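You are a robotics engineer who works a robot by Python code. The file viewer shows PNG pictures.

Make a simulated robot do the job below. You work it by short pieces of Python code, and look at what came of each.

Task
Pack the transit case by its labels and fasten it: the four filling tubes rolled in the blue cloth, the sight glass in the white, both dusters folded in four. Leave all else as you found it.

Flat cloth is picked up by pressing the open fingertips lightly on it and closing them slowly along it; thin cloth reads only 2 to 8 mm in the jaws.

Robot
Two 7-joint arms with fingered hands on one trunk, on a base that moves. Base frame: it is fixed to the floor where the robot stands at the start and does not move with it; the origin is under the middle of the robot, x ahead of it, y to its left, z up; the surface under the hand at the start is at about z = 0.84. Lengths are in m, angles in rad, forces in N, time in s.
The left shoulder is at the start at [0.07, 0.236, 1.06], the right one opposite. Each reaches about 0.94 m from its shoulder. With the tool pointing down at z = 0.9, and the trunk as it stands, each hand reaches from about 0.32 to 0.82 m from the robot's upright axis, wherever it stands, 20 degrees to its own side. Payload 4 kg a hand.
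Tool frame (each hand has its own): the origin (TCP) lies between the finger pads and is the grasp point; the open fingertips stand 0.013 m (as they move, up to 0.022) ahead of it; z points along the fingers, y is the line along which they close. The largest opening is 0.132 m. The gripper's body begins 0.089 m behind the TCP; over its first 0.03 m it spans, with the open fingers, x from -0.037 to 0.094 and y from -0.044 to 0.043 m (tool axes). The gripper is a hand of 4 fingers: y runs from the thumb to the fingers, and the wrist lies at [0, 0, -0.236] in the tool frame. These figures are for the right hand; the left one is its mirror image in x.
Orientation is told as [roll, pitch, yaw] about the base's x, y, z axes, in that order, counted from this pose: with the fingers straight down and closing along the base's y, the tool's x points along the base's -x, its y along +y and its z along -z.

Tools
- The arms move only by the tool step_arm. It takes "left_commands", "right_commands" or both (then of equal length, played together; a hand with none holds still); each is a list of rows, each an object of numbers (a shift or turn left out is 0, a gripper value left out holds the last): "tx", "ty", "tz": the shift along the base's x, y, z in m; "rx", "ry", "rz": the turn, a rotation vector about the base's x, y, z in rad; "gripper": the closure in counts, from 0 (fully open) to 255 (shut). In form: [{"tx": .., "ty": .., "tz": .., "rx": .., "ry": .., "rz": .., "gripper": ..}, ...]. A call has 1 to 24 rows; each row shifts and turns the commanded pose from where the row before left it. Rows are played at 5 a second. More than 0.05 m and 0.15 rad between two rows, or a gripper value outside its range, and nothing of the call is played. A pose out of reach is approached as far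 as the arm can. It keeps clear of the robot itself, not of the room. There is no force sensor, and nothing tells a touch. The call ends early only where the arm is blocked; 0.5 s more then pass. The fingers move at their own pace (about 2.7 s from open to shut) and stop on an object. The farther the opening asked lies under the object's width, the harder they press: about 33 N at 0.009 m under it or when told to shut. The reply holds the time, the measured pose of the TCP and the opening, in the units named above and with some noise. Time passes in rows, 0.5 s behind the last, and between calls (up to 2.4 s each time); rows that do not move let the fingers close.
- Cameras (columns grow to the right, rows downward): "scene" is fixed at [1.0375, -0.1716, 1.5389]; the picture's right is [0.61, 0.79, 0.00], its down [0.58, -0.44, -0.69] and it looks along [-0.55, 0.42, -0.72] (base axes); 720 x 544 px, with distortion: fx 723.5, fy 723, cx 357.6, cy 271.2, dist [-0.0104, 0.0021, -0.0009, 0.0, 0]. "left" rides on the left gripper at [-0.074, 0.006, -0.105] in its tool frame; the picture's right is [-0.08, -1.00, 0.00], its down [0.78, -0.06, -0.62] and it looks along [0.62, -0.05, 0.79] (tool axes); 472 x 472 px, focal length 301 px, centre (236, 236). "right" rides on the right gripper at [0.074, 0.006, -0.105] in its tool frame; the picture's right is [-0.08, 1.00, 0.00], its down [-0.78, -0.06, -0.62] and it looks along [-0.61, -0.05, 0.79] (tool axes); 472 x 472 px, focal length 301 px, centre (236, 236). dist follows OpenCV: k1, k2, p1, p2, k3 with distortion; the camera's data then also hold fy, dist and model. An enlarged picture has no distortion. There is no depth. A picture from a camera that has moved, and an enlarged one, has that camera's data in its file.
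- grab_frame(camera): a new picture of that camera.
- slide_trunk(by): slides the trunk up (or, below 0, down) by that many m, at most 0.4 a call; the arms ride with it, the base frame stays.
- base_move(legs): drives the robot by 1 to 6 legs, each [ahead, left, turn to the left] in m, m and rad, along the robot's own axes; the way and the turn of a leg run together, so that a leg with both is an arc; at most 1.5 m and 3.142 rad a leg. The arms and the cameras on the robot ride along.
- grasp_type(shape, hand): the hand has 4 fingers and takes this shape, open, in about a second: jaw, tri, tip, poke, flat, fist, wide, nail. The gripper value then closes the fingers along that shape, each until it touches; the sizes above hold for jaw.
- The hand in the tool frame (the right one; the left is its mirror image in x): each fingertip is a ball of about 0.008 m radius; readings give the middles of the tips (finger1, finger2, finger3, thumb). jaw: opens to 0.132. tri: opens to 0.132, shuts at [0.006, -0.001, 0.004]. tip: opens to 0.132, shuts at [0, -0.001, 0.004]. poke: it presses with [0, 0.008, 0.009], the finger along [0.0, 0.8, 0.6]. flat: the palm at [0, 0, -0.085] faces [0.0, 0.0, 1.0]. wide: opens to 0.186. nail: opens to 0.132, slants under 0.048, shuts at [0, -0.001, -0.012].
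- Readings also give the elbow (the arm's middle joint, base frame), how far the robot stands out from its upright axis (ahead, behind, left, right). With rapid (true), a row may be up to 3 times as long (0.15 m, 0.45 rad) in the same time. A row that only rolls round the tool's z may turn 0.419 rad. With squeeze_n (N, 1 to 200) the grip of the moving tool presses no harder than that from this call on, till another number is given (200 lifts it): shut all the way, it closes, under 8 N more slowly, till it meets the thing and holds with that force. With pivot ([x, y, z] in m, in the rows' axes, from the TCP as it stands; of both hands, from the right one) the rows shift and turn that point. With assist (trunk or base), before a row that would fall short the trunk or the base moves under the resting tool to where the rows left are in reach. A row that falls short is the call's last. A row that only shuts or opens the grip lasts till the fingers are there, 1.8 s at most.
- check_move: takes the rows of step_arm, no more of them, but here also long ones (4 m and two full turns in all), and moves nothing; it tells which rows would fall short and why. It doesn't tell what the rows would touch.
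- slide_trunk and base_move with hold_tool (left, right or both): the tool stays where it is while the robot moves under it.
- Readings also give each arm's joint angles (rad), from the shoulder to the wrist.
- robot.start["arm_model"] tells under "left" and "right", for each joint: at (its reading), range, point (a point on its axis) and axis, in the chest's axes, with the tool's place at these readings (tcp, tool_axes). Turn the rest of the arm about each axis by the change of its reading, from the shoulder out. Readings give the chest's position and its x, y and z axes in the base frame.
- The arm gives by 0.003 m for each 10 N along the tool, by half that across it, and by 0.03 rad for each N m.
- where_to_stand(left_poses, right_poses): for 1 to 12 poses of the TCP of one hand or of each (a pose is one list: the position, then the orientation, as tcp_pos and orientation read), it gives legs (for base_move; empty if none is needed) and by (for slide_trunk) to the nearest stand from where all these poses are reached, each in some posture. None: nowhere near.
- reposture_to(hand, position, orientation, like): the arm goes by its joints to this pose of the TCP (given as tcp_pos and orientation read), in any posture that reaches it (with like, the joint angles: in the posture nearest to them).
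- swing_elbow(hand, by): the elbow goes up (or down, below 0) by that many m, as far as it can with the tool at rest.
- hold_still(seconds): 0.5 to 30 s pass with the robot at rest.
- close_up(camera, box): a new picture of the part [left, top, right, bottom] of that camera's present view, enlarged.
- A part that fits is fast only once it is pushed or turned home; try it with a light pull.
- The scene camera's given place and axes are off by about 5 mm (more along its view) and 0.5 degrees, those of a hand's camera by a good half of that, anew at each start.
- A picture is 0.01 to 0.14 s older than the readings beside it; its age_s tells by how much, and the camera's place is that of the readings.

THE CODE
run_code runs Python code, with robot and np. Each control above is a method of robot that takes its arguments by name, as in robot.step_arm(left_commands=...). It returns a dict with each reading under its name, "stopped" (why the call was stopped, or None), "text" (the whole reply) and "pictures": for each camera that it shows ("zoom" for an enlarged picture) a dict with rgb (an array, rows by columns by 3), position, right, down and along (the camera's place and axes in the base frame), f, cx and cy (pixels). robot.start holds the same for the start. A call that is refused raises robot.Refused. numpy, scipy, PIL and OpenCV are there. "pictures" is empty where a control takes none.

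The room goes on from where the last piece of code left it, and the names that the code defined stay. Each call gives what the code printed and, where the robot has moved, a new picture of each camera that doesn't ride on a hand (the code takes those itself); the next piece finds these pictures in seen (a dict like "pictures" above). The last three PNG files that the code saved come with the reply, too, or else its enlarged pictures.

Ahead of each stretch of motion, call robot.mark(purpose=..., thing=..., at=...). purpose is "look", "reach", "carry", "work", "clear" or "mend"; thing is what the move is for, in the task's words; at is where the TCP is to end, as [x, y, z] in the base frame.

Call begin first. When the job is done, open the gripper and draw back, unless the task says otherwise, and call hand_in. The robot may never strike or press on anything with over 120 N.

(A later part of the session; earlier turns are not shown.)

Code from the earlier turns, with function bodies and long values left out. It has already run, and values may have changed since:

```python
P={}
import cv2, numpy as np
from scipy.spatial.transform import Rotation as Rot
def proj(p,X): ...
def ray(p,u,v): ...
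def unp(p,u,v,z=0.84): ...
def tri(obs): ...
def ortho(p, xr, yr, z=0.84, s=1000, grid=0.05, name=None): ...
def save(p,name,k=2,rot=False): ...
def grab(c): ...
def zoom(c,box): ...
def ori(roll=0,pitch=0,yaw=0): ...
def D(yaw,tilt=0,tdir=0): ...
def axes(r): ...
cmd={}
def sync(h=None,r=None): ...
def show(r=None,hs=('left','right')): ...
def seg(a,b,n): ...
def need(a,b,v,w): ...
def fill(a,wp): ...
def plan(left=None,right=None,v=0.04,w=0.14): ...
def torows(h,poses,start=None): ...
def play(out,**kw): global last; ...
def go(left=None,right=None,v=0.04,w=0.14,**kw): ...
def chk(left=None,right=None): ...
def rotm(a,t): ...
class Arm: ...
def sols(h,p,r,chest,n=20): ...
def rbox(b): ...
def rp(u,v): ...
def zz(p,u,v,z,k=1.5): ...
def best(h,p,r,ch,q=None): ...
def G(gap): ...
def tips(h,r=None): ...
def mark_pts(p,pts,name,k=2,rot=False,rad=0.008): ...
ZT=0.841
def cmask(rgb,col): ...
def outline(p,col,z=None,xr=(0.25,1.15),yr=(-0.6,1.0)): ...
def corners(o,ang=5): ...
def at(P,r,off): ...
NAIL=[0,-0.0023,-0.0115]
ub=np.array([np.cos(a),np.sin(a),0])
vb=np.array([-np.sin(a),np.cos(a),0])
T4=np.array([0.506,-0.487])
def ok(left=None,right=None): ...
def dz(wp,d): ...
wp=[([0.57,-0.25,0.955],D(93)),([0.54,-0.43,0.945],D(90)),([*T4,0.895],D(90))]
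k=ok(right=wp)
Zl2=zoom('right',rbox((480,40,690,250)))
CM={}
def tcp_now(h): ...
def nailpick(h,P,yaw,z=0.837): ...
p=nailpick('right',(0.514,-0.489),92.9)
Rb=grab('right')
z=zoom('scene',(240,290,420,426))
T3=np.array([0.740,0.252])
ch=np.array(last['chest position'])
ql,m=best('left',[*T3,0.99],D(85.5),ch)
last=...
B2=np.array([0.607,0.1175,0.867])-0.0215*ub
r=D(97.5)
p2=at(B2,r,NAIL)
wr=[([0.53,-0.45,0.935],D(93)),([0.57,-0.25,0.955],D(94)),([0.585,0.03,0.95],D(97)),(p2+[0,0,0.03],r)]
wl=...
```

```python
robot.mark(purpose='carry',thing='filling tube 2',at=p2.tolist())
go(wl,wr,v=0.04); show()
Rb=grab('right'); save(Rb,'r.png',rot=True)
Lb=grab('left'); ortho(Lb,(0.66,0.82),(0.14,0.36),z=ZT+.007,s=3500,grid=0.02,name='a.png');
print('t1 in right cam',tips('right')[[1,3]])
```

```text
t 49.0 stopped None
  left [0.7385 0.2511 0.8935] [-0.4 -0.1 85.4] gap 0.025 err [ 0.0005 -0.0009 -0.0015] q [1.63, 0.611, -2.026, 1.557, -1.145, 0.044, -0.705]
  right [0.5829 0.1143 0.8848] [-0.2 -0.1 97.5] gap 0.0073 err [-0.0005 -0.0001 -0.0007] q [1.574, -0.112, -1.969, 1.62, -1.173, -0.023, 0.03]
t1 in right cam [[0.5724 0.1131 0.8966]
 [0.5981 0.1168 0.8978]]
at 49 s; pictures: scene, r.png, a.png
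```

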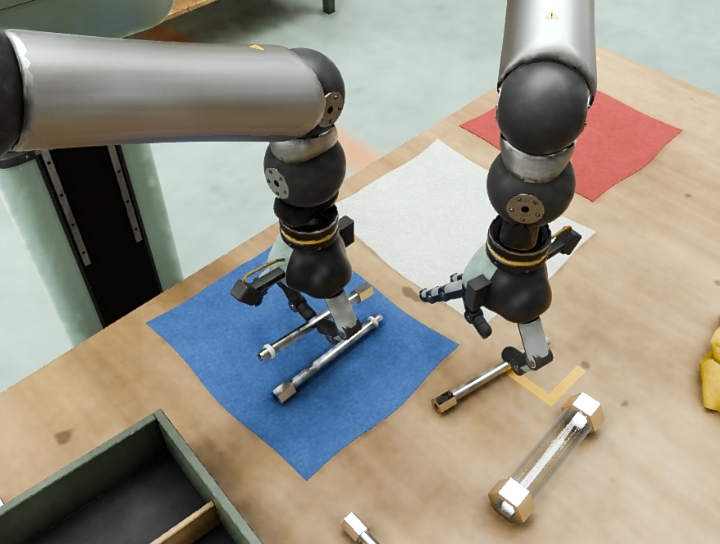

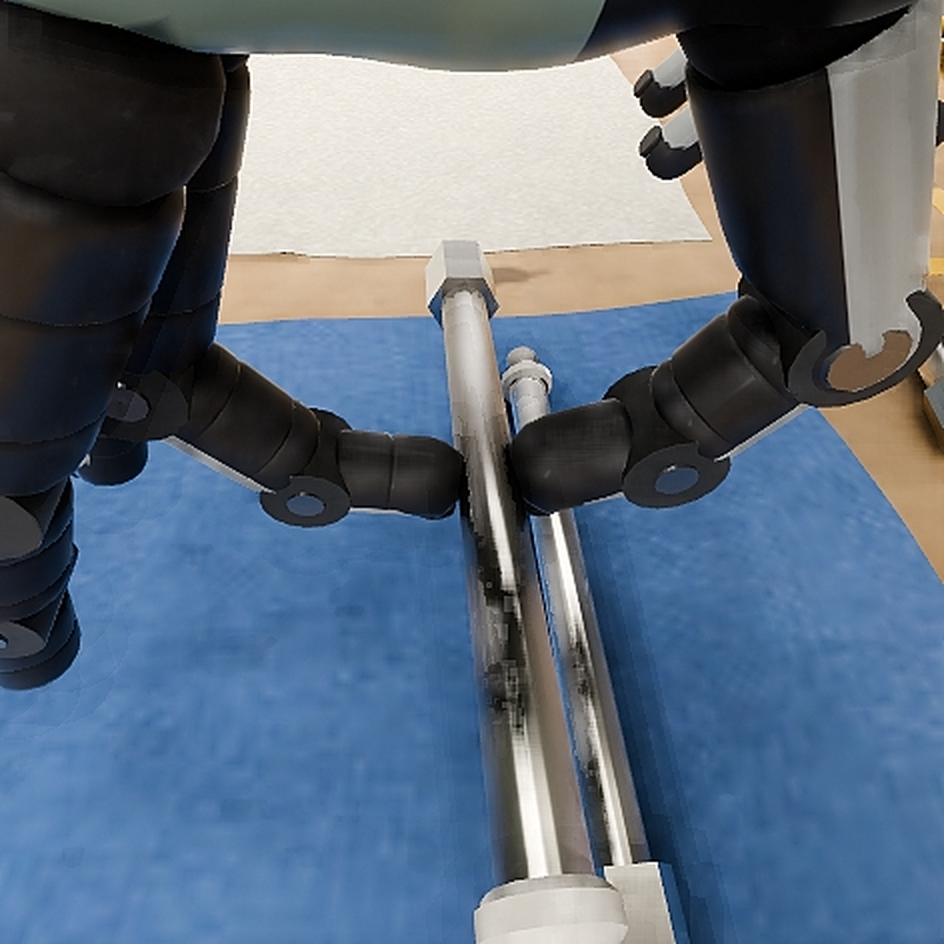

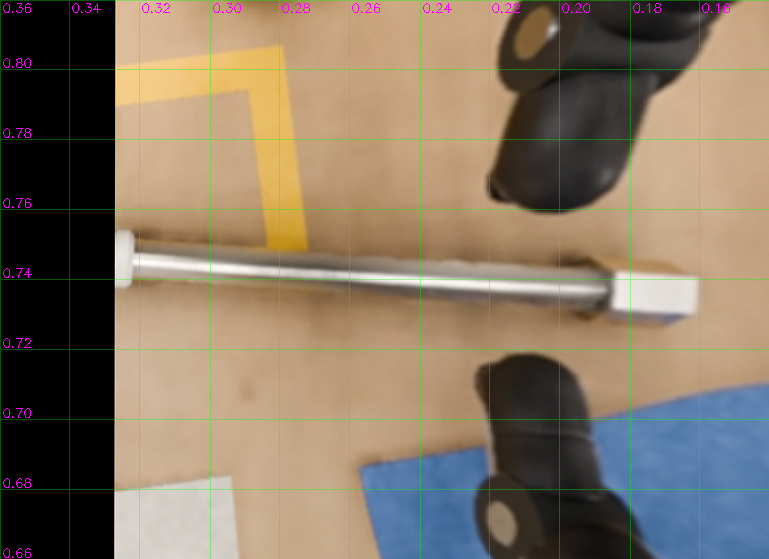

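```python
print([unp(Rb,*rp(u,v),0.848) for u,v in((527,377),(618,860))])
rl=D(86.3); pl=at([0.7415,0.252,0],rl,NAIL); pl[2]=0.837
p2b=p2+[0.0005,0,-0.001]
robot.mark(purpose='carry',thing='filling tube 2',at=p2b.tolist())
go([(pl+[0,0,0.013],rl),(pl,)],[(p2b+[0,0,0.008],),(p2b,)],v=[0.02,0.007]); show(); print(tips('left')[[1,3]],tips('right')[[1,3]])
go([(None,None,255)],[(None,None,G(0.024))],squeeze_n=5); show(); print(tips('left')[[1,3]])
robot.mark(purpose='carry',thing='filling tube 3',at=[0.565,0.112,0.86])
go([(pl+[0,0,0.032],)],[(p2b+[0,0,0.032],)],v=0.008); show()
Rb=grab('right'); save(Rb,'r.png',rot=True); Lb=grab('left'); save(Lb,'l.png',rot=True)
z=zoom('scene',(240,290,420,426)); ortho(z,(0.52,0.72),(-0.01,0.25),z=ZT+.008,s=3500,grid=0.02,name='a.png');
```

```text
[array([0.5979, 0.1912, 0.848 ]), array([0.6149, 0.0541, 0.848 ])]
t 50.5 stopped None
  left [0.7397 0.2523 0.8378] [-0.1  0.1 86.5] gap 0.025 err [0.0005 0.0002 0.0008] q [1.536, 0.564, -2.073, 1.456, -1.045, 0.024, -0.726]
  right [0.5833 0.1131 0.8552] [-0.1  0.  97.4] gap 0.0073 err [-0.0006 -0.0013  0.0007] q [1.524, -0.127, -2.011, 1.571, -1.136, -0.052, 0.0]
[[0.7188 0.2537 0.8482]
 [0.7612 0.2511 0.85  ]] [[0.5729 0.1119 0.867 ]
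 [0.5985 0.1156 0.8682]]
t 52.3 stopped None
  left [0.7376 0.2515 0.8403] [ 0.9  0.2 86.4] gap 0.0079 err [-0.0016 -0.0006  0.0033] q [1.538, 0.559, -2.073, 1.443, -1.058, 0.045, -0.733]
  right [0.5831 0.113  0.8549] [-0.1  0.  97.5] gap 0.0235 err [-0.0008 -0.0014  0.0004] q [1.522, -0.127, -2.011, 1.567, -1.136, -0.052, -0.003]
[[0.7281 0.2526 0.8506]
 [0.7529 0.251  0.8527]]
t 54.1 stopped None
  left [0.7402 0.2515 0.8703] [-0.1 -0.1 86.5] gap 0.0079 err [ 0.001  -0.0006  0.0013] q [1.593, 0.592, -2.051, 1.517, -1.101, 0.037, -0.702]
  right [0.5849 0.1137 0.8886] [-0.2 -0.1 97.3] gap 0.0235 err [ 0.001  -0.0007  0.0021] q [1.59, -0.108, -1.969, 1.632, -1.169, -0.01, 0.038]
at 54 s; pictures: scene, r.png, l.png, a.png
```

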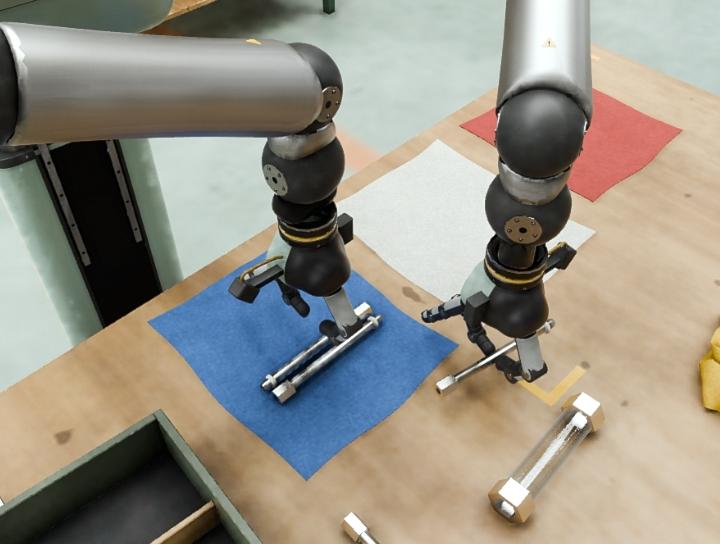

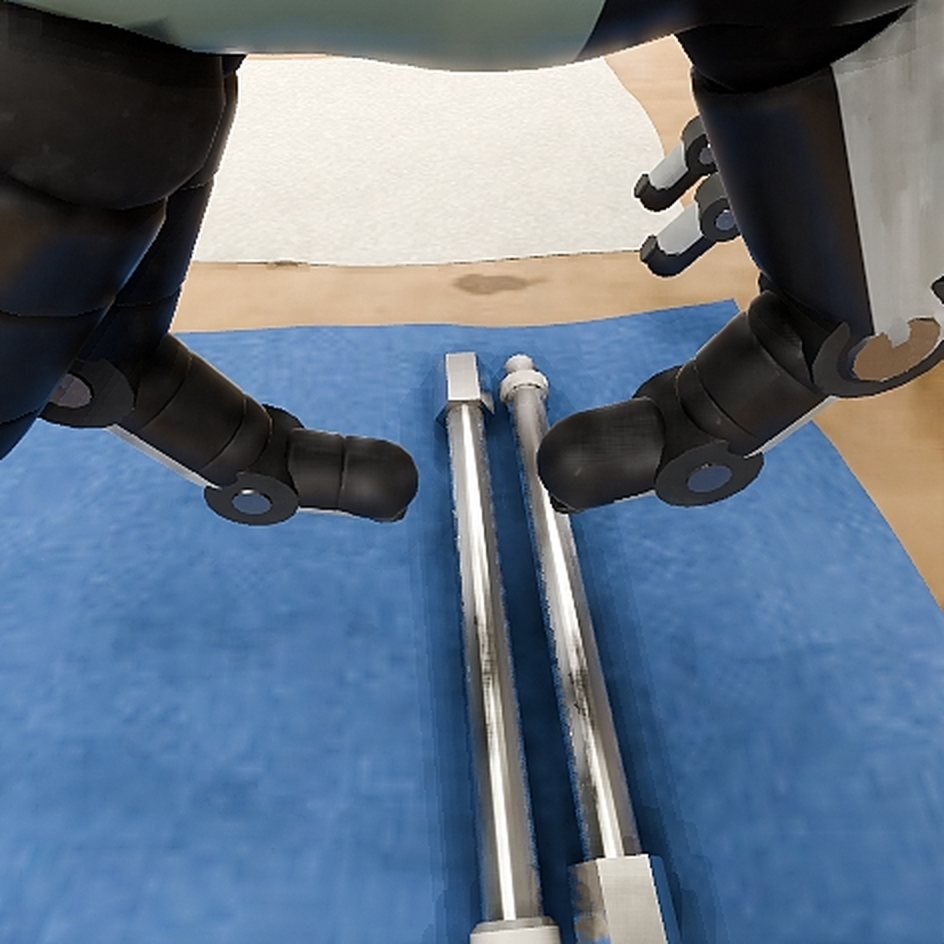

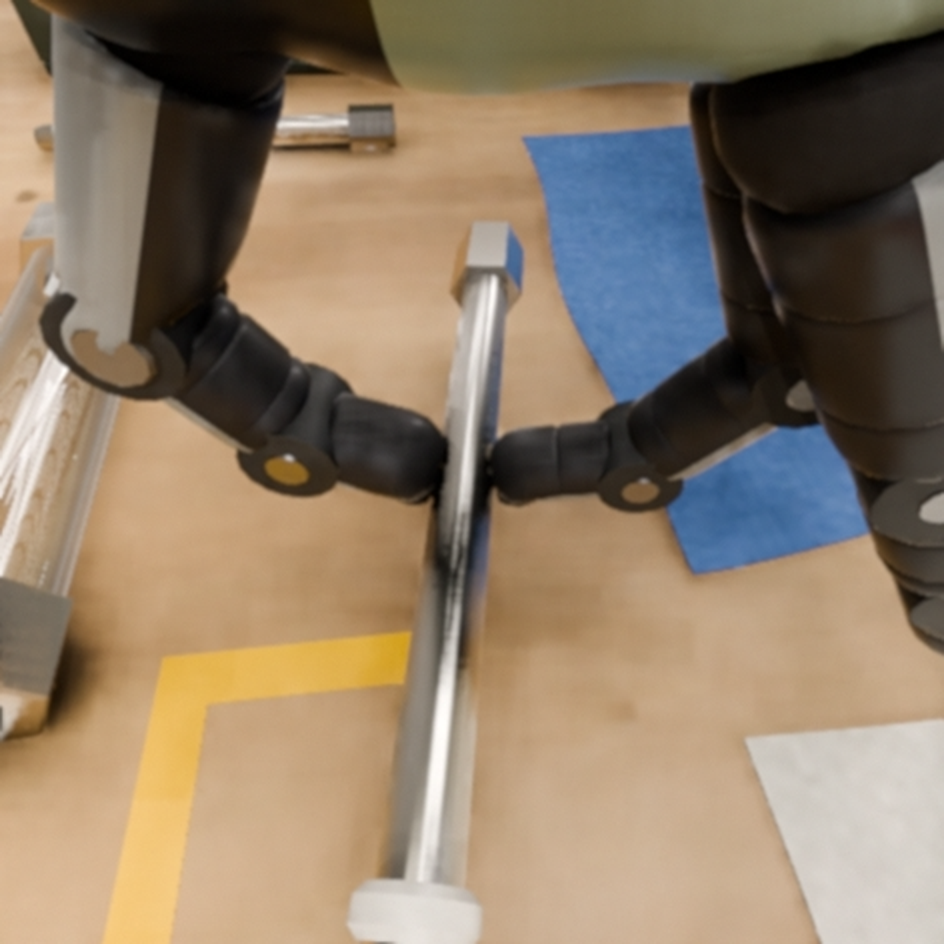

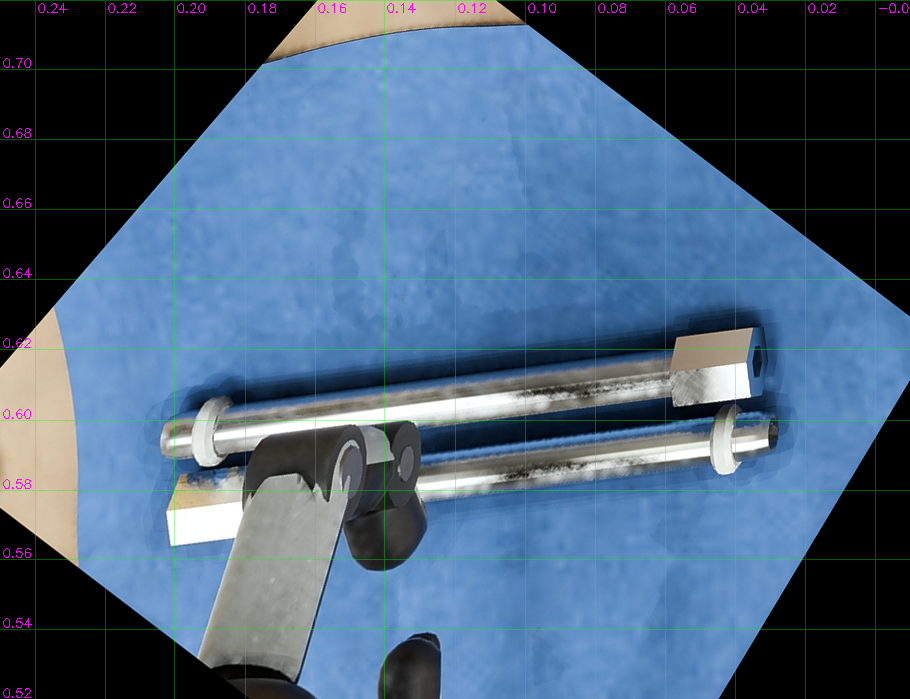

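```python
T2=np.array([0.861,0.0185])
r2=D(5.3,12,5.3); pr=at([*T2,0.905],r2,NAIL)
B3=np.array([0.607,0.1175,0.867])-0.0425*ub-0.003*vb
rl=D(97.5); p3=at(B3,rl,NAIL)
wr=[([0.63,0.03,0.95],D(75)),([0.75,0.0,0.955],D(30,6,5)),(pr,r2)]
wl=[([0.72,0.26,0.895],D(88)),([0.61,0.20,0.905],D(94)),(p3+[0,0,0.025],rl)]
k=ok(wl,wr); print(k)
print(ok(right=wr+[(at([*T2,0.847],r2,NAIL),)]))
if k is True:
    robot.mark(purpose='carry',thing='filling tube 3',at=p3.tolist())
    go(wl,wr,v=0.035); show()
    Rb=grab('right'); save(Rb,'r.png',rot=True); Lb=grab('left'); save(Lb,'l.png',rot=True)
    ortho(Rb,(0.76,0.98),(-0.09,0.16),z=0.847,s=3500,grid=0.02,name='a.png');
```

```text
True
True
t 58.0 stopped None
  left [0.5636 0.108  0.8801] [-0.1 -0.1 97.6] gap 0.0076 err [ 0.0006 -0.0007 -0.0004] q [1.52, 0.414, -1.958, 2.054, -1.23, -0.232, 0.173]
  right [0.8634 0.0187 0.8955] [  0.3 -11.9   5.1] gap 0.0236 err [ 0.0002 -0.0023  0.0017] q [1.503, -0.045, -1.946, 0.834, -1.098, 0.038, 0.852]
at 58 s; pictures: scene, r.png, l.png, a.png
```

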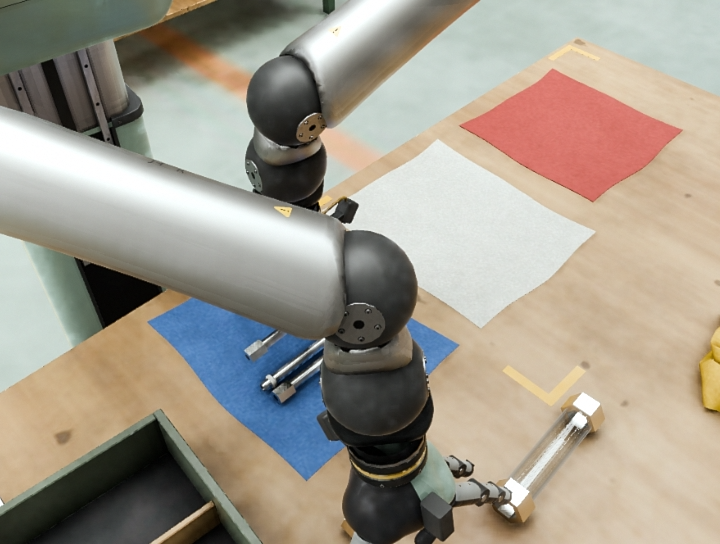

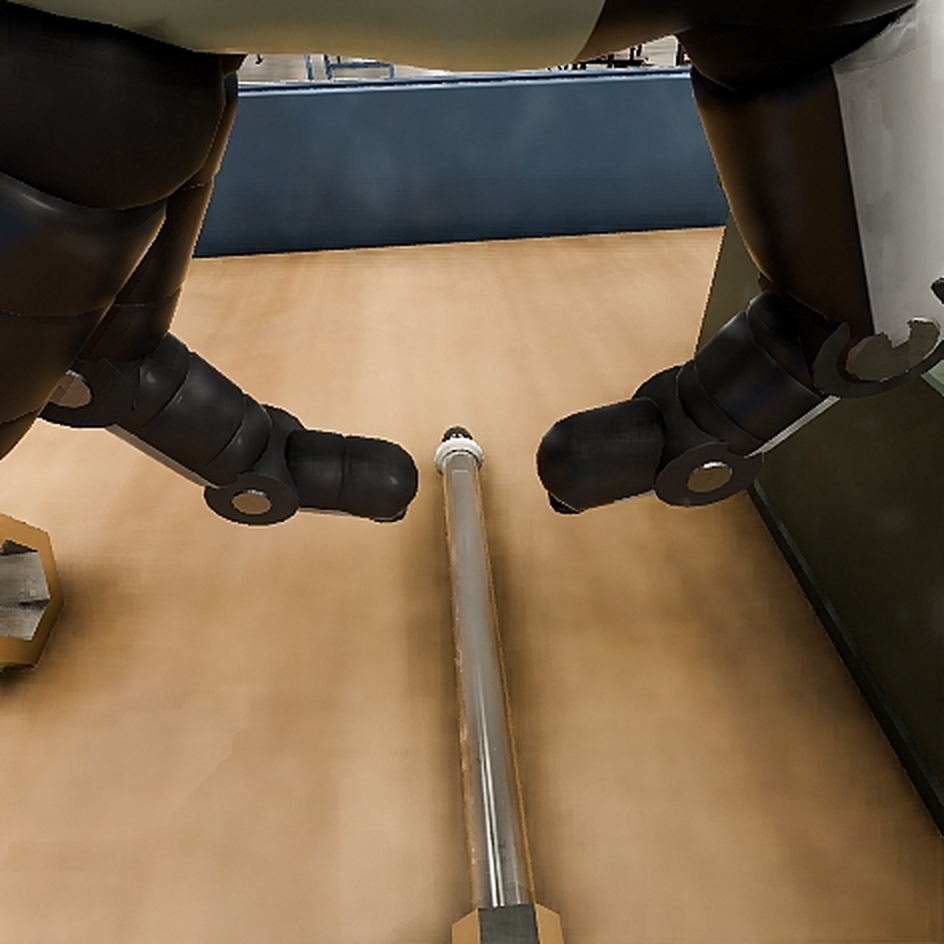

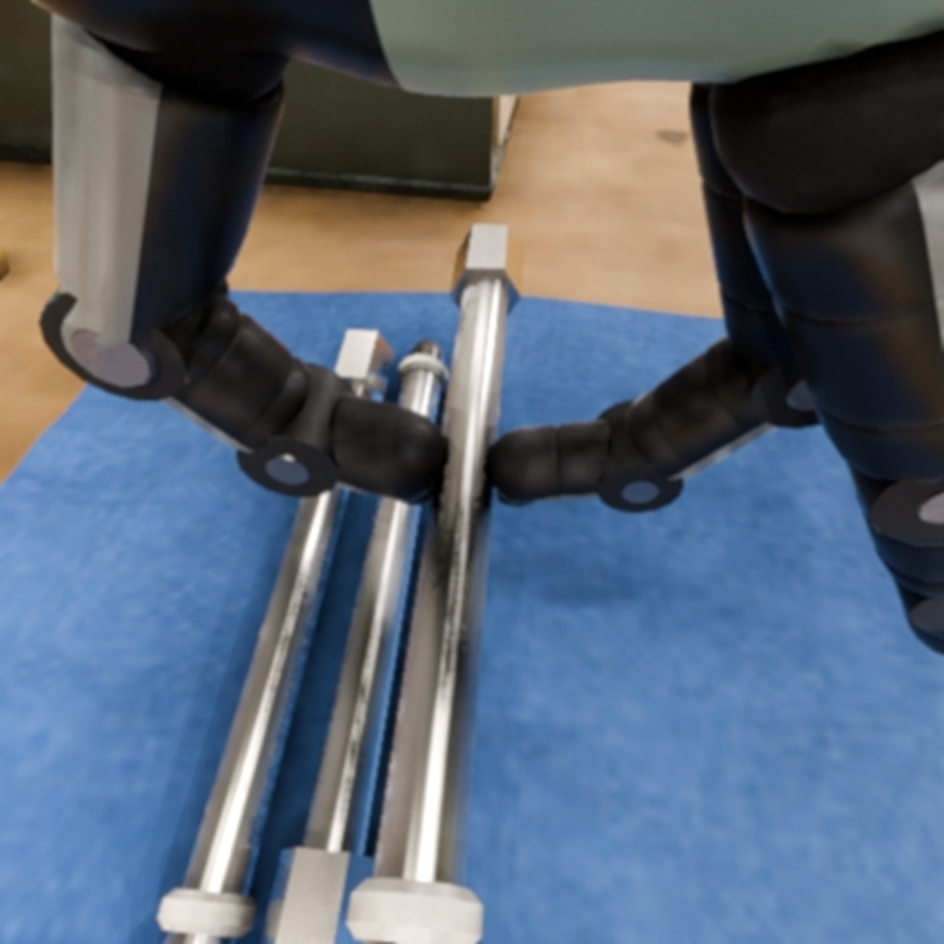

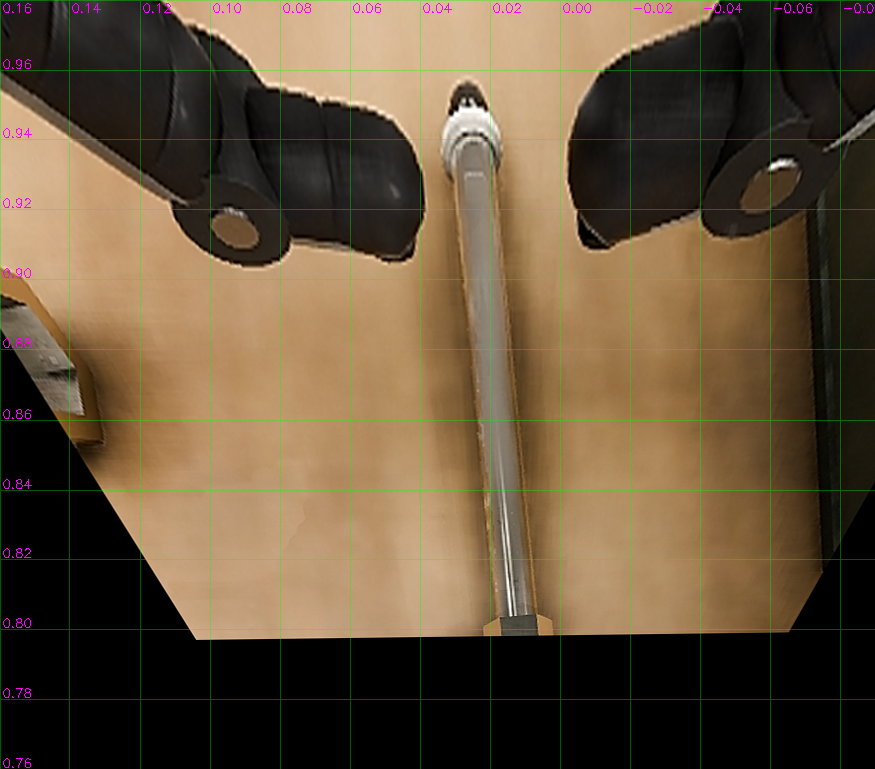

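```python
T2=np.array([0.863,0.0185])
for lean in (4,6,8,10,12):
    r2=Rot.from_rotvec(np.radians(2.5)*np.array([np.cos(.093),np.sin(.093),0]))*D(5.3,lean,5.3); pr=at([*T2,0.8475],r2,NAIL)
    k=ok(right=[(pr+[0,0,0.013],r2),(pr+[0.004,0,-0.003],)]); print(lean,k)
    if k is True: break
print(axes(r2)[:,1])
p3b=p3+[0.0005,0,-0.001]
robot.mark(purpose='carry',thing='filling tube 3',at=p3b.tolist())
go([(p3b+[0,0,0.008],),(p3b,)],[(pr+[0,0,0.013],r2),(pr,)],v=[0.02,0.007]); show(); print(tips('right'))
go([(None,None,G(0.024))],[(None,None,255)],squeeze_n=5); show(); print(tips('right'))
robot.mark(purpose='carry',thing='filling tube 4',at=[0.597,0.115,0.86])
go([(p3b+[0,0,0.032],)],[(pr+[0,0,0.032],)],v=0.008); show()
Rb=grab('right'); save(Rb,'r.png',rot=True); Lb=grab('left'); save(Lb,'l.png',rot=True)
```

```text
4 True
[-0.0923  0.9948  0.0436]
t 59.5 stopped None
  left [0.5647 0.1096 0.8547] [-0.1 -0.1 97.5] gap 0.0076 err [0.0012 0.0009 0.0002] q [1.478, 0.407, -1.984, 2.005, -1.196, -0.267, 0.126]
  right [0.8654 0.021  0.8374] [ 2.3 -4.2  4.8] gap 0.0239 err [ 0.0019 -0.0004  0.0013] q [1.386, -0.307, -2.517, 0.363, -0.857, 0.672, 0.972]
[[ 0.832   0.1201  0.8516]
 [ 0.8627  0.0401  0.8486]
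 [ 0.878   0.1235  0.8556]
 [ 0.8665 -0.0008  0.8487]]
t 61.4 stopped None
  left [0.5645 0.1097 0.8536] [-0.1 -0.1 97.5] gap 0.0235 err [ 0.001   0.001  -0.0009] q [1.477, 0.407, -1.984, 2.004, -1.196, -0.269, 0.126]
  right [0.864  0.0233 0.8365] [ 3.  -3.9  5. ] gap 0.0085 err [0.0005 0.0019 0.0004] q [1.382, -0.309, -2.525, 0.353, -0.843, 0.691, 0.977]
[[0.832  0.1158 0.8459]
 [0.8632 0.0334 0.8485]
 [0.8788 0.1148 0.8459]
 [0.8641 0.0076 0.8484]]
t 63.5 stopped None
  left [0.563  0.1073 0.8871] [-0.1 -0.1 97.6] gap 0.0235 err [-0.0005 -0.0014  0.0006] q [1.548, 0.414, -1.958, 2.07, -1.232, -0.208, 0.187]
  right [0.8622 0.0189 0.8678] [ 2.4 -4.2  5. ] gap 0.0081 err [-0.0013 -0.0025 -0.0003] q [1.491, -0.223, -2.325, 0.541, -0.967, 0.531, 0.906]
at 63 s; pictures: scene, r.png, l.png
```

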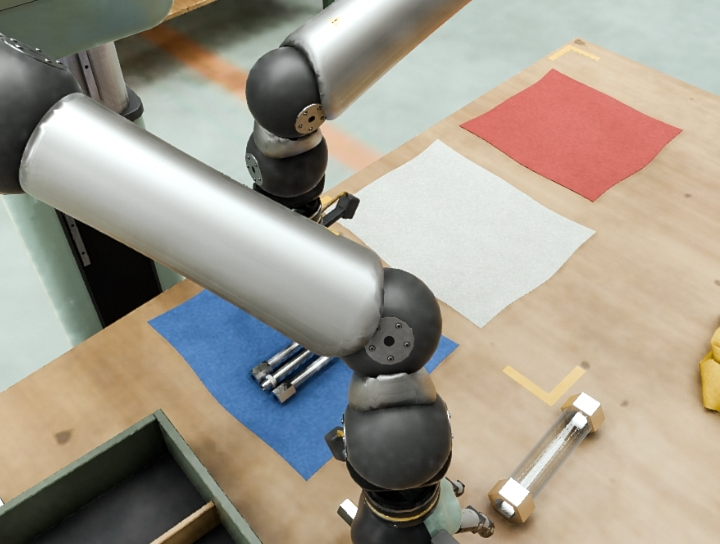

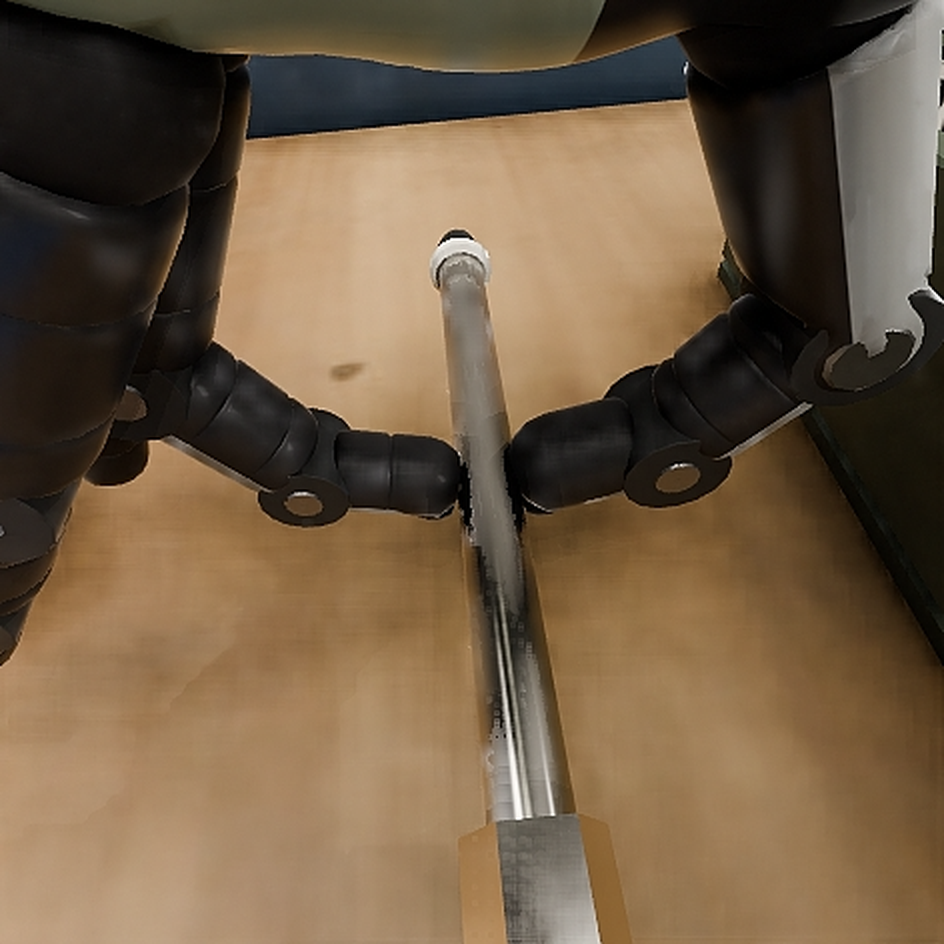

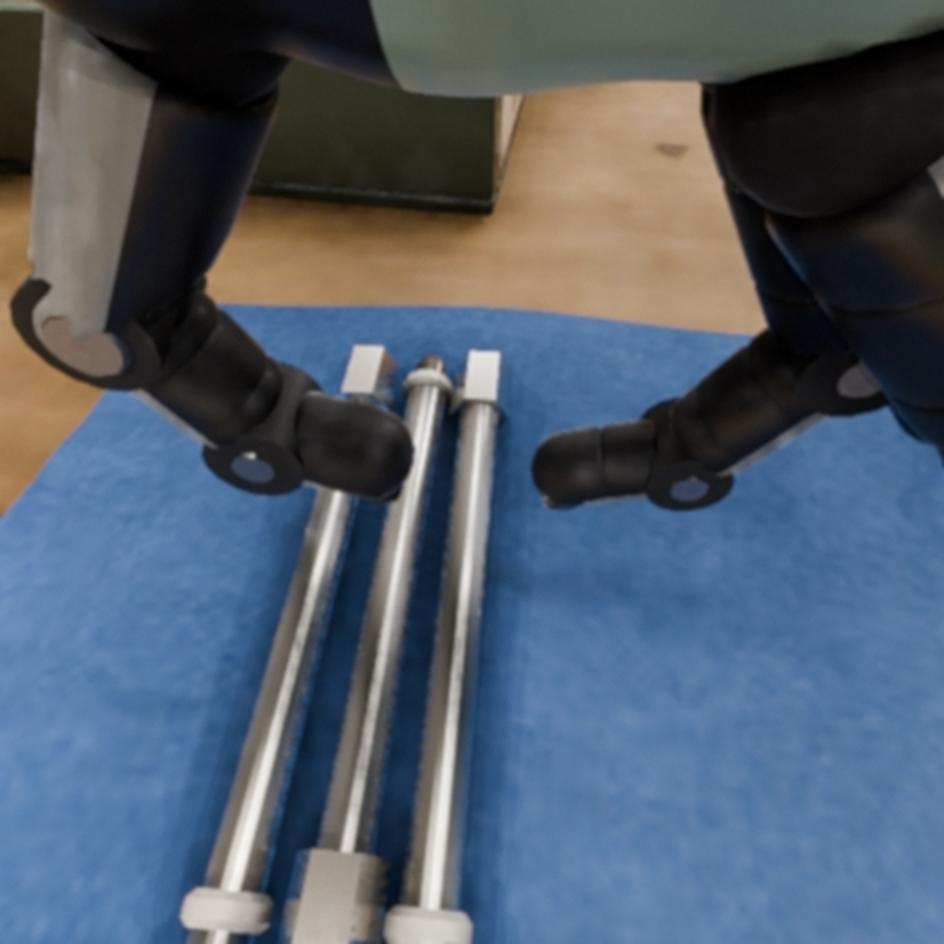

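```python
ZT=0.838
B4=np.array([0.6065,0.1175,0.869])-0.0105*ub-0.002*vb
r4=D(97.5,4,97.5); p4=at(B4,r4,NAIL)
wr=[([0.84,0.01,0.93],D(15,4,15)),([0.72,0.02,0.945],D(55,4,55)),([0.62,0.09,0.925],D(90,4,90)),(p4+[0,0,0.02],r4)]
wl=[([0.575,0.17,0.92],),([0.61,0.26,0.93],),([0.65,0.29,0.93],),([0.67,0.29,0.93],)]
k=ok(wl,wr); print(k)
if k is True:
    robot.mark(purpose='carry',thing='filling tube 4',at=p4.tolist())
    go(wl,wr,v=0.035); show()
    Rb=grab('right'); save(Rb,'r.png',rot=True)
    z=zoom('scene',(240,290,420,426)); save(z,'z.png',k=1.5)
    z=zoom('scene',(620,320,720,420)); save(z,'z2.png',k=1.2)
    print(tips('right')[[1,3]].mean(0))
```

```text
True
t 67.8 stopped None
  left [0.6699 0.2892 0.9297] [-0.1 -0.1 97.6] gap 0.0235 err [-0.0001 -0.0008 -0.0003] q [1.7, 0.838, -1.995, 1.876, -1.234, -0.021, -0.422]
  right [0.5942 0.1116 0.8748] [ 0.2 -4.  97.6] gap 0.008 err [ 0.0002 -0.003  -0.0027] q [1.728, -0.133, -2.187, 1.669, -0.852, 0.091, 0.091]
[0.5964 0.1113 0.8869]
at 68 s; pictures: scene, r.png, z.png, z2.png
```

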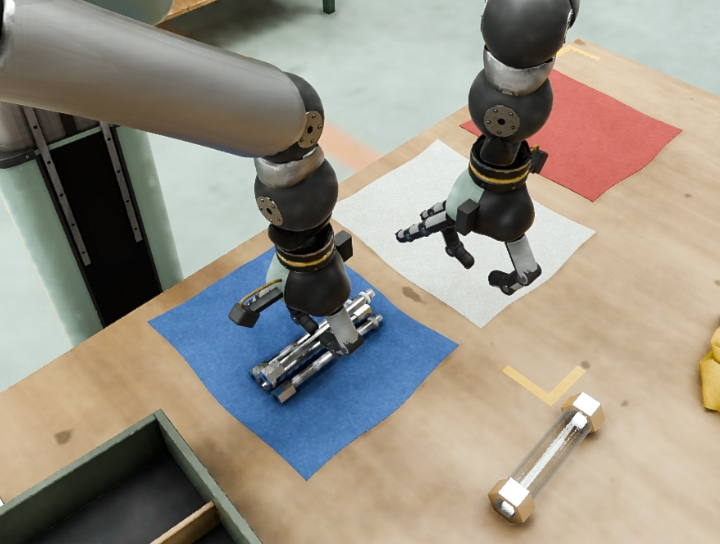

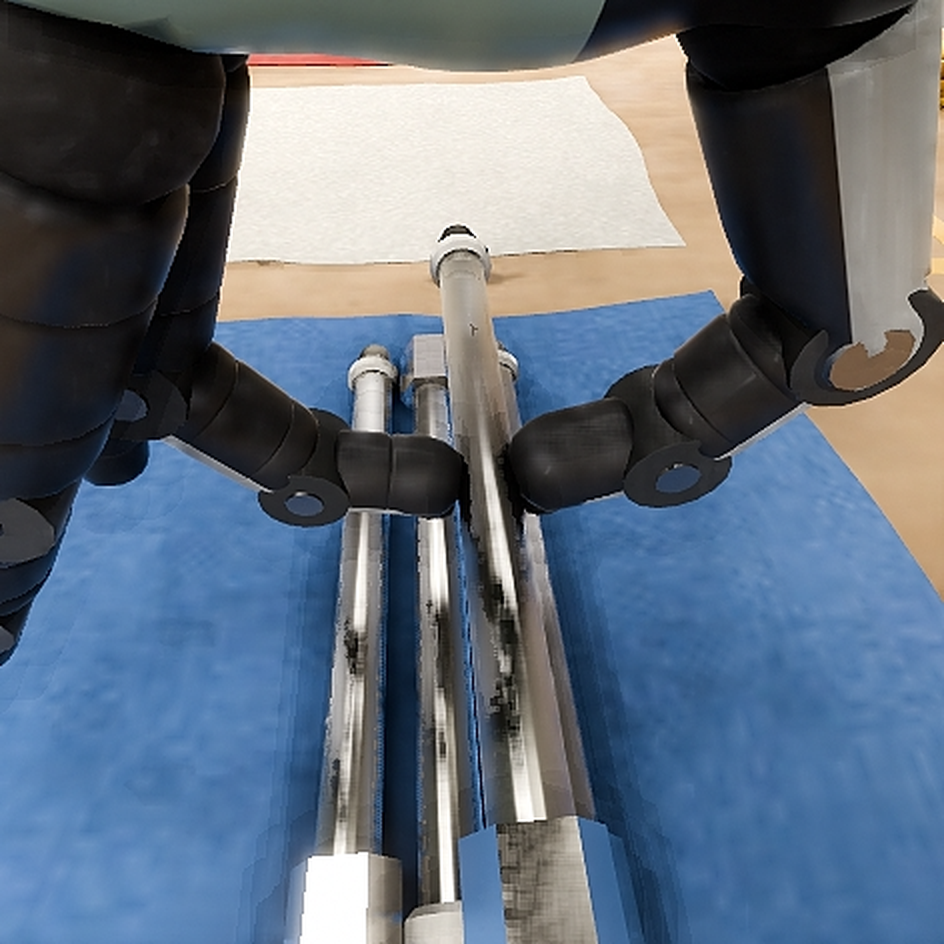

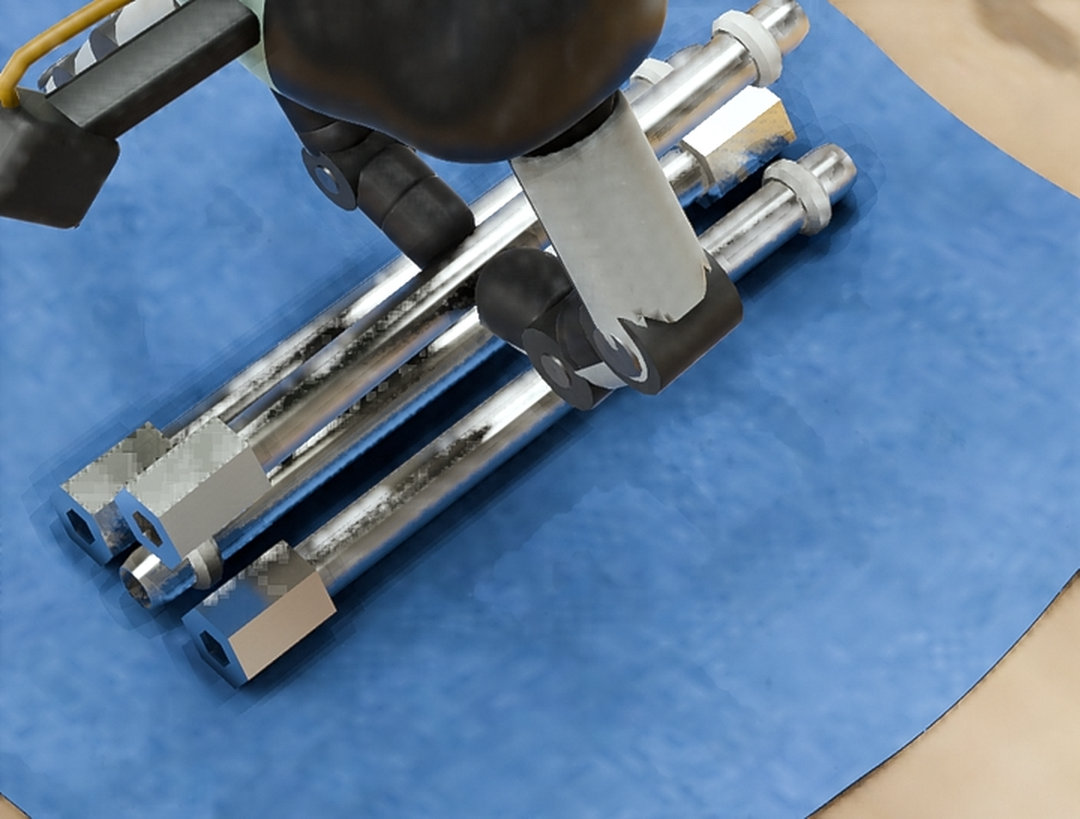

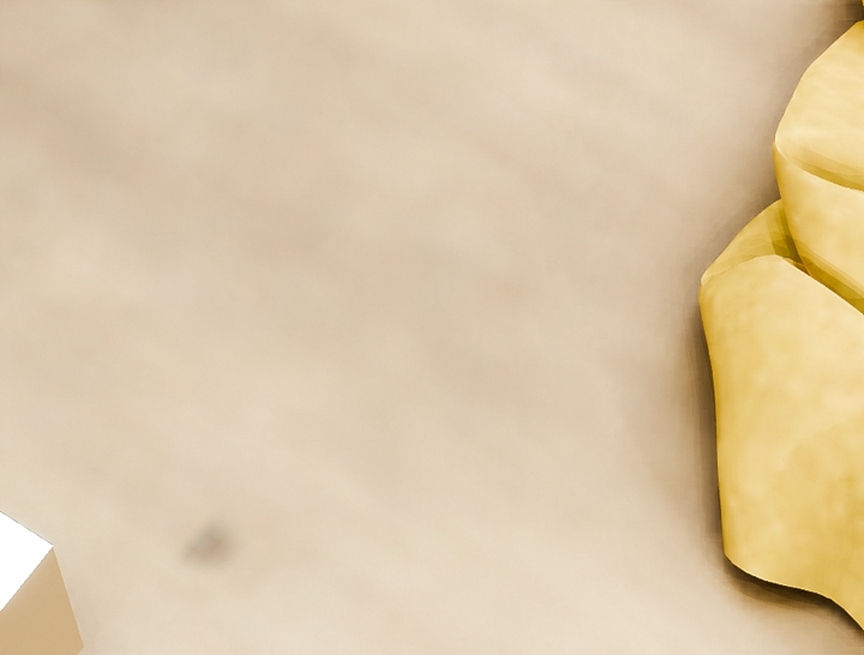

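```python
p4b=p4+[0,0.002,0.0]
go(right=[(p4b,)],v=0.007); show(hs=['right']); print(tips('right')[[1,3]].mean(0))
go(right=[(None,None,G(0.024))])
robot.mark(purpose='clear',thing='filling tube 4',at=(p4b+[0.01,-0.01,0.05]).tolist())
go(right=[(p4b+[0,0,0.02],),(p4b+[0.03,-0.03,0.055],D(97.5))],v=[0.01,0.025]); show(hs=['right'])
Rb=grab('right'); save(Rb,'r.png',rot=True)
z=zoom('scene',(240,290,420,426)); save(z,'z.png',k=1.5)
```

```text
t 68.9 stopped None
  right [0.5945 0.1153 0.8567] [ 0.2 -4.1 97.5] gap 0.008 err [ 0.0005 -0.0013 -0.0008] q [1.674, -0.145, -2.19, 1.625, -0.86, 0.065, 0.063]
[0.5967 0.115  0.8688]
t 72.2 stopped None
  right [0.6248 0.0855 0.9134] [ 0.   0.  97.6] gap 0.024 err [ 0.0008 -0.0011  0.0009] q [1.801, -0.096, -2.147, 1.658, -0.958, 0.175, 0.04]
at 72 s; pictures: scene, r.png, z.png
```

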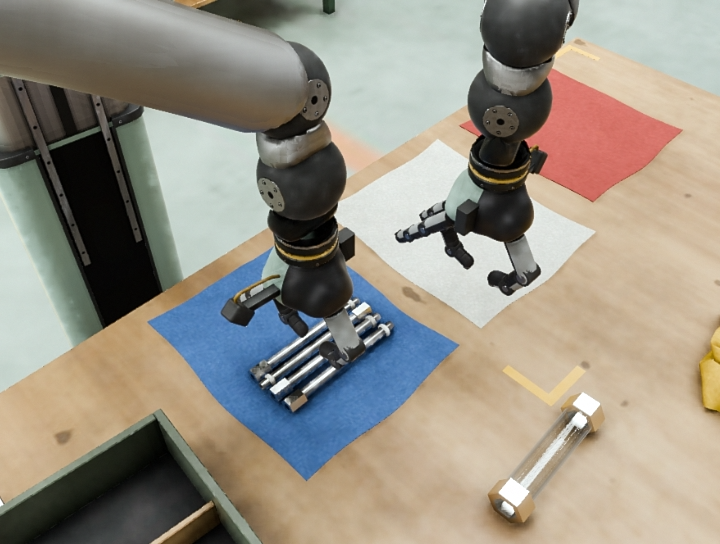

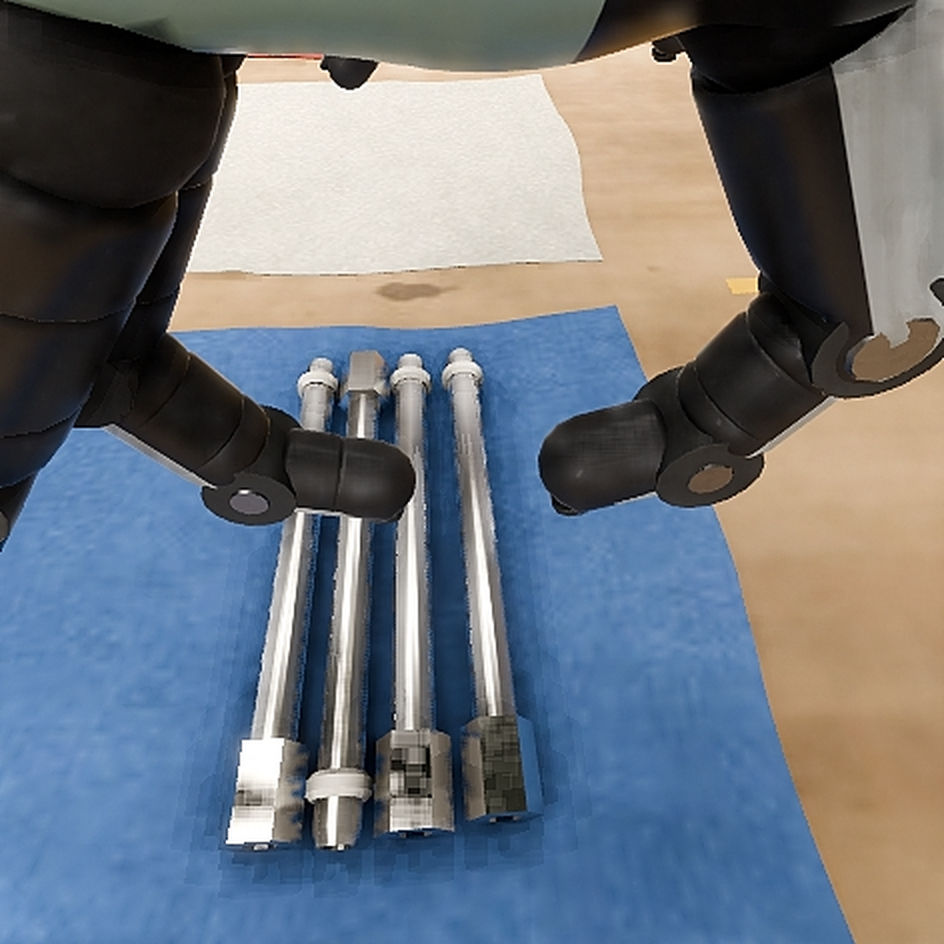

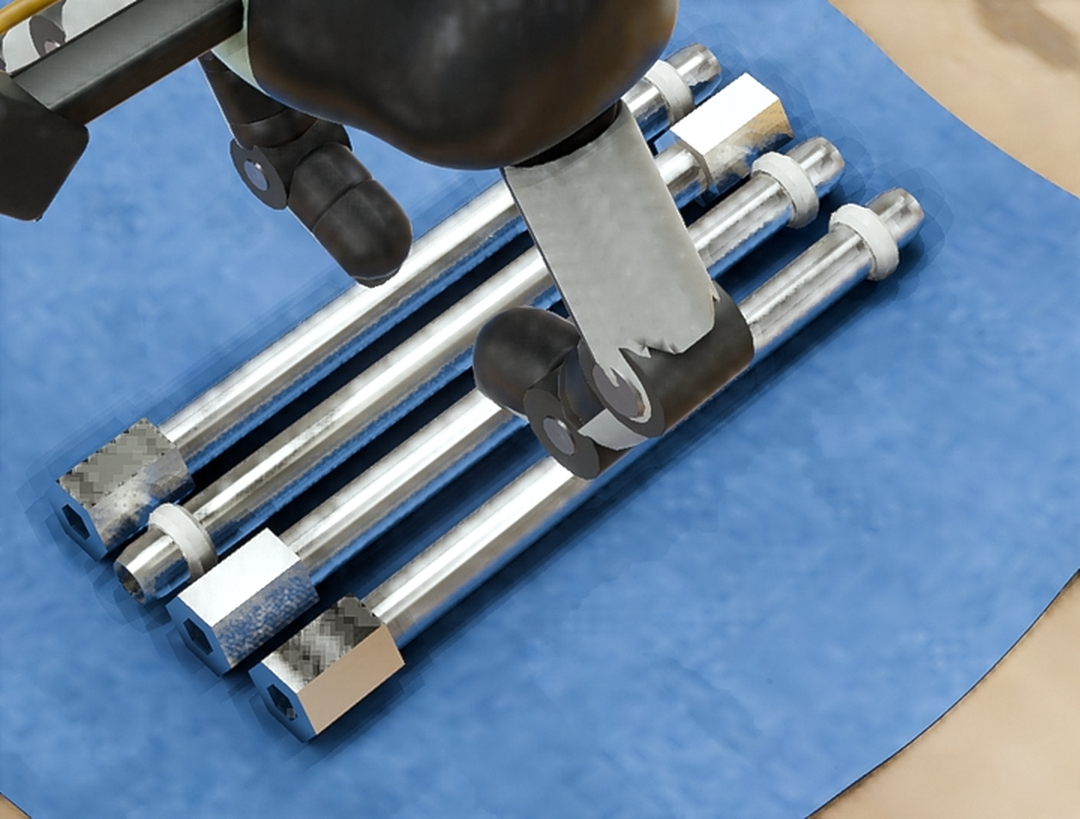

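```python
S1=grab('scene'); o=outline(S1,'blue'); print(corners(o))
O=np.array([0.6,0.1165,0.0])      # cloth frame: u along ub, v along vb
def uv(P): P=np.asarray(P,float); d=P[...,:2]-O[:2]; return np.stack([d@ub[:2],d@vb[:2]],-1)
def W(u,v,z): return O+u*ub+v*vb+[0,0,z]
q=uv(o)
def edge_u(q,v,far=True):
    m=abs(q[:,1]-v)<0.002; return q[m,0].max() if far else q[m,0].min()
for v in (-0.11,-0.062,0,0.062,0.11): print(v,edge_u(q,v),edge_u(q,v,False))
eR,eL=edge_u(q,-0.062),edge_u(q,0.062)
gap=0.028; half=gap/2+0.008
rj=D(97.5)
pR=W(eR-0.006-half-0.001,-0.062,0.885); pL=W(eL-0.006-half-0.001,0.062,0.885)
k=ok([(pL+[0,0.02,0.03],rj),(pL,),(pL-[0,0,0.036],),(W(-0.06,0.062,0.88),)],[(pR+[0,0,0.03],rj),(pR,),(pR-[0,0,0.036],),(W(-0.06,-0.062,0.88),)]); print(k)
if k is True:
    robot.mark(purpose='reach',thing='blue cloth',at=(pR-[0,0,0.036]).tolist())
    last=robot.grasp_type(shape='jaw',hand='right'); last=robot.grasp_type(shape='jaw',hand='left'); cmd['left'][2]=0; cmd['right'][2]=0
    go([(pL+[0,0.02,0.03],rj,G(0.06)),(pL,None,G(gap))],[(pR+[0,0,0.03],rj,G(0.06)),(pR,None,G(gap))],v=[0.011,0.008]); show()
    Rb=grab('right'); mark_pts(Rb,tips('right'),'r.png',rot=True); Lb=grab('left'); save(Lb,'l.png',rot=True)
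    print(uv(tips('right')),uv(tips('left')))
    ortho(Rb,(0.60,0.76),(-0.01,0.26),z=0.839,s=3500,grid=0.02,name='a.png');
```

```text
[[ 0.6805  0.2545]
 [ 0.4025  0.1645]
 [ 0.4195 -0.0285]
 [ 0.7155  0.0065]]
-0.11 0.10025952969724256 -0.19769880448127372
-0.062 0.10104545784805578 -0.19242499211608505
0 0.10767729681183155 -0.1923944532816524
0.062 0.1026200851471751 -0.19025049853225207
0.11 0.09970128623693318 -0.0715853902332356
True
t 77.2 stopped None
  left [0.664  0.1859 0.886 ] [-0.1 -0.1 97.5] gap 0.031 err [-0.0009 -0.0017  0.001 ] q [1.581, 0.576, -1.974, 1.812, -1.183, -0.091, -0.223]
  right [0.6791 0.0615 0.8847] [ 0.   0.1 97.6] gap 0.031 err [-0.0004 -0.0029 -0.0003] q [1.751, -0.087, -2.243, 1.485, -0.897, 0.229, -0.112]
[[ 0.0481 -0.0881]
 [ 0.0483 -0.0646]
 [ 0.0477 -0.0417]
 [ 0.0951 -0.065 ]] [[0.0489 0.0837]
 [0.0474 0.0608]
 [0.0497 0.0377]
 [0.097  0.0605]]
at 77 s; pictures: scene, r.png, l.png, a.png
```

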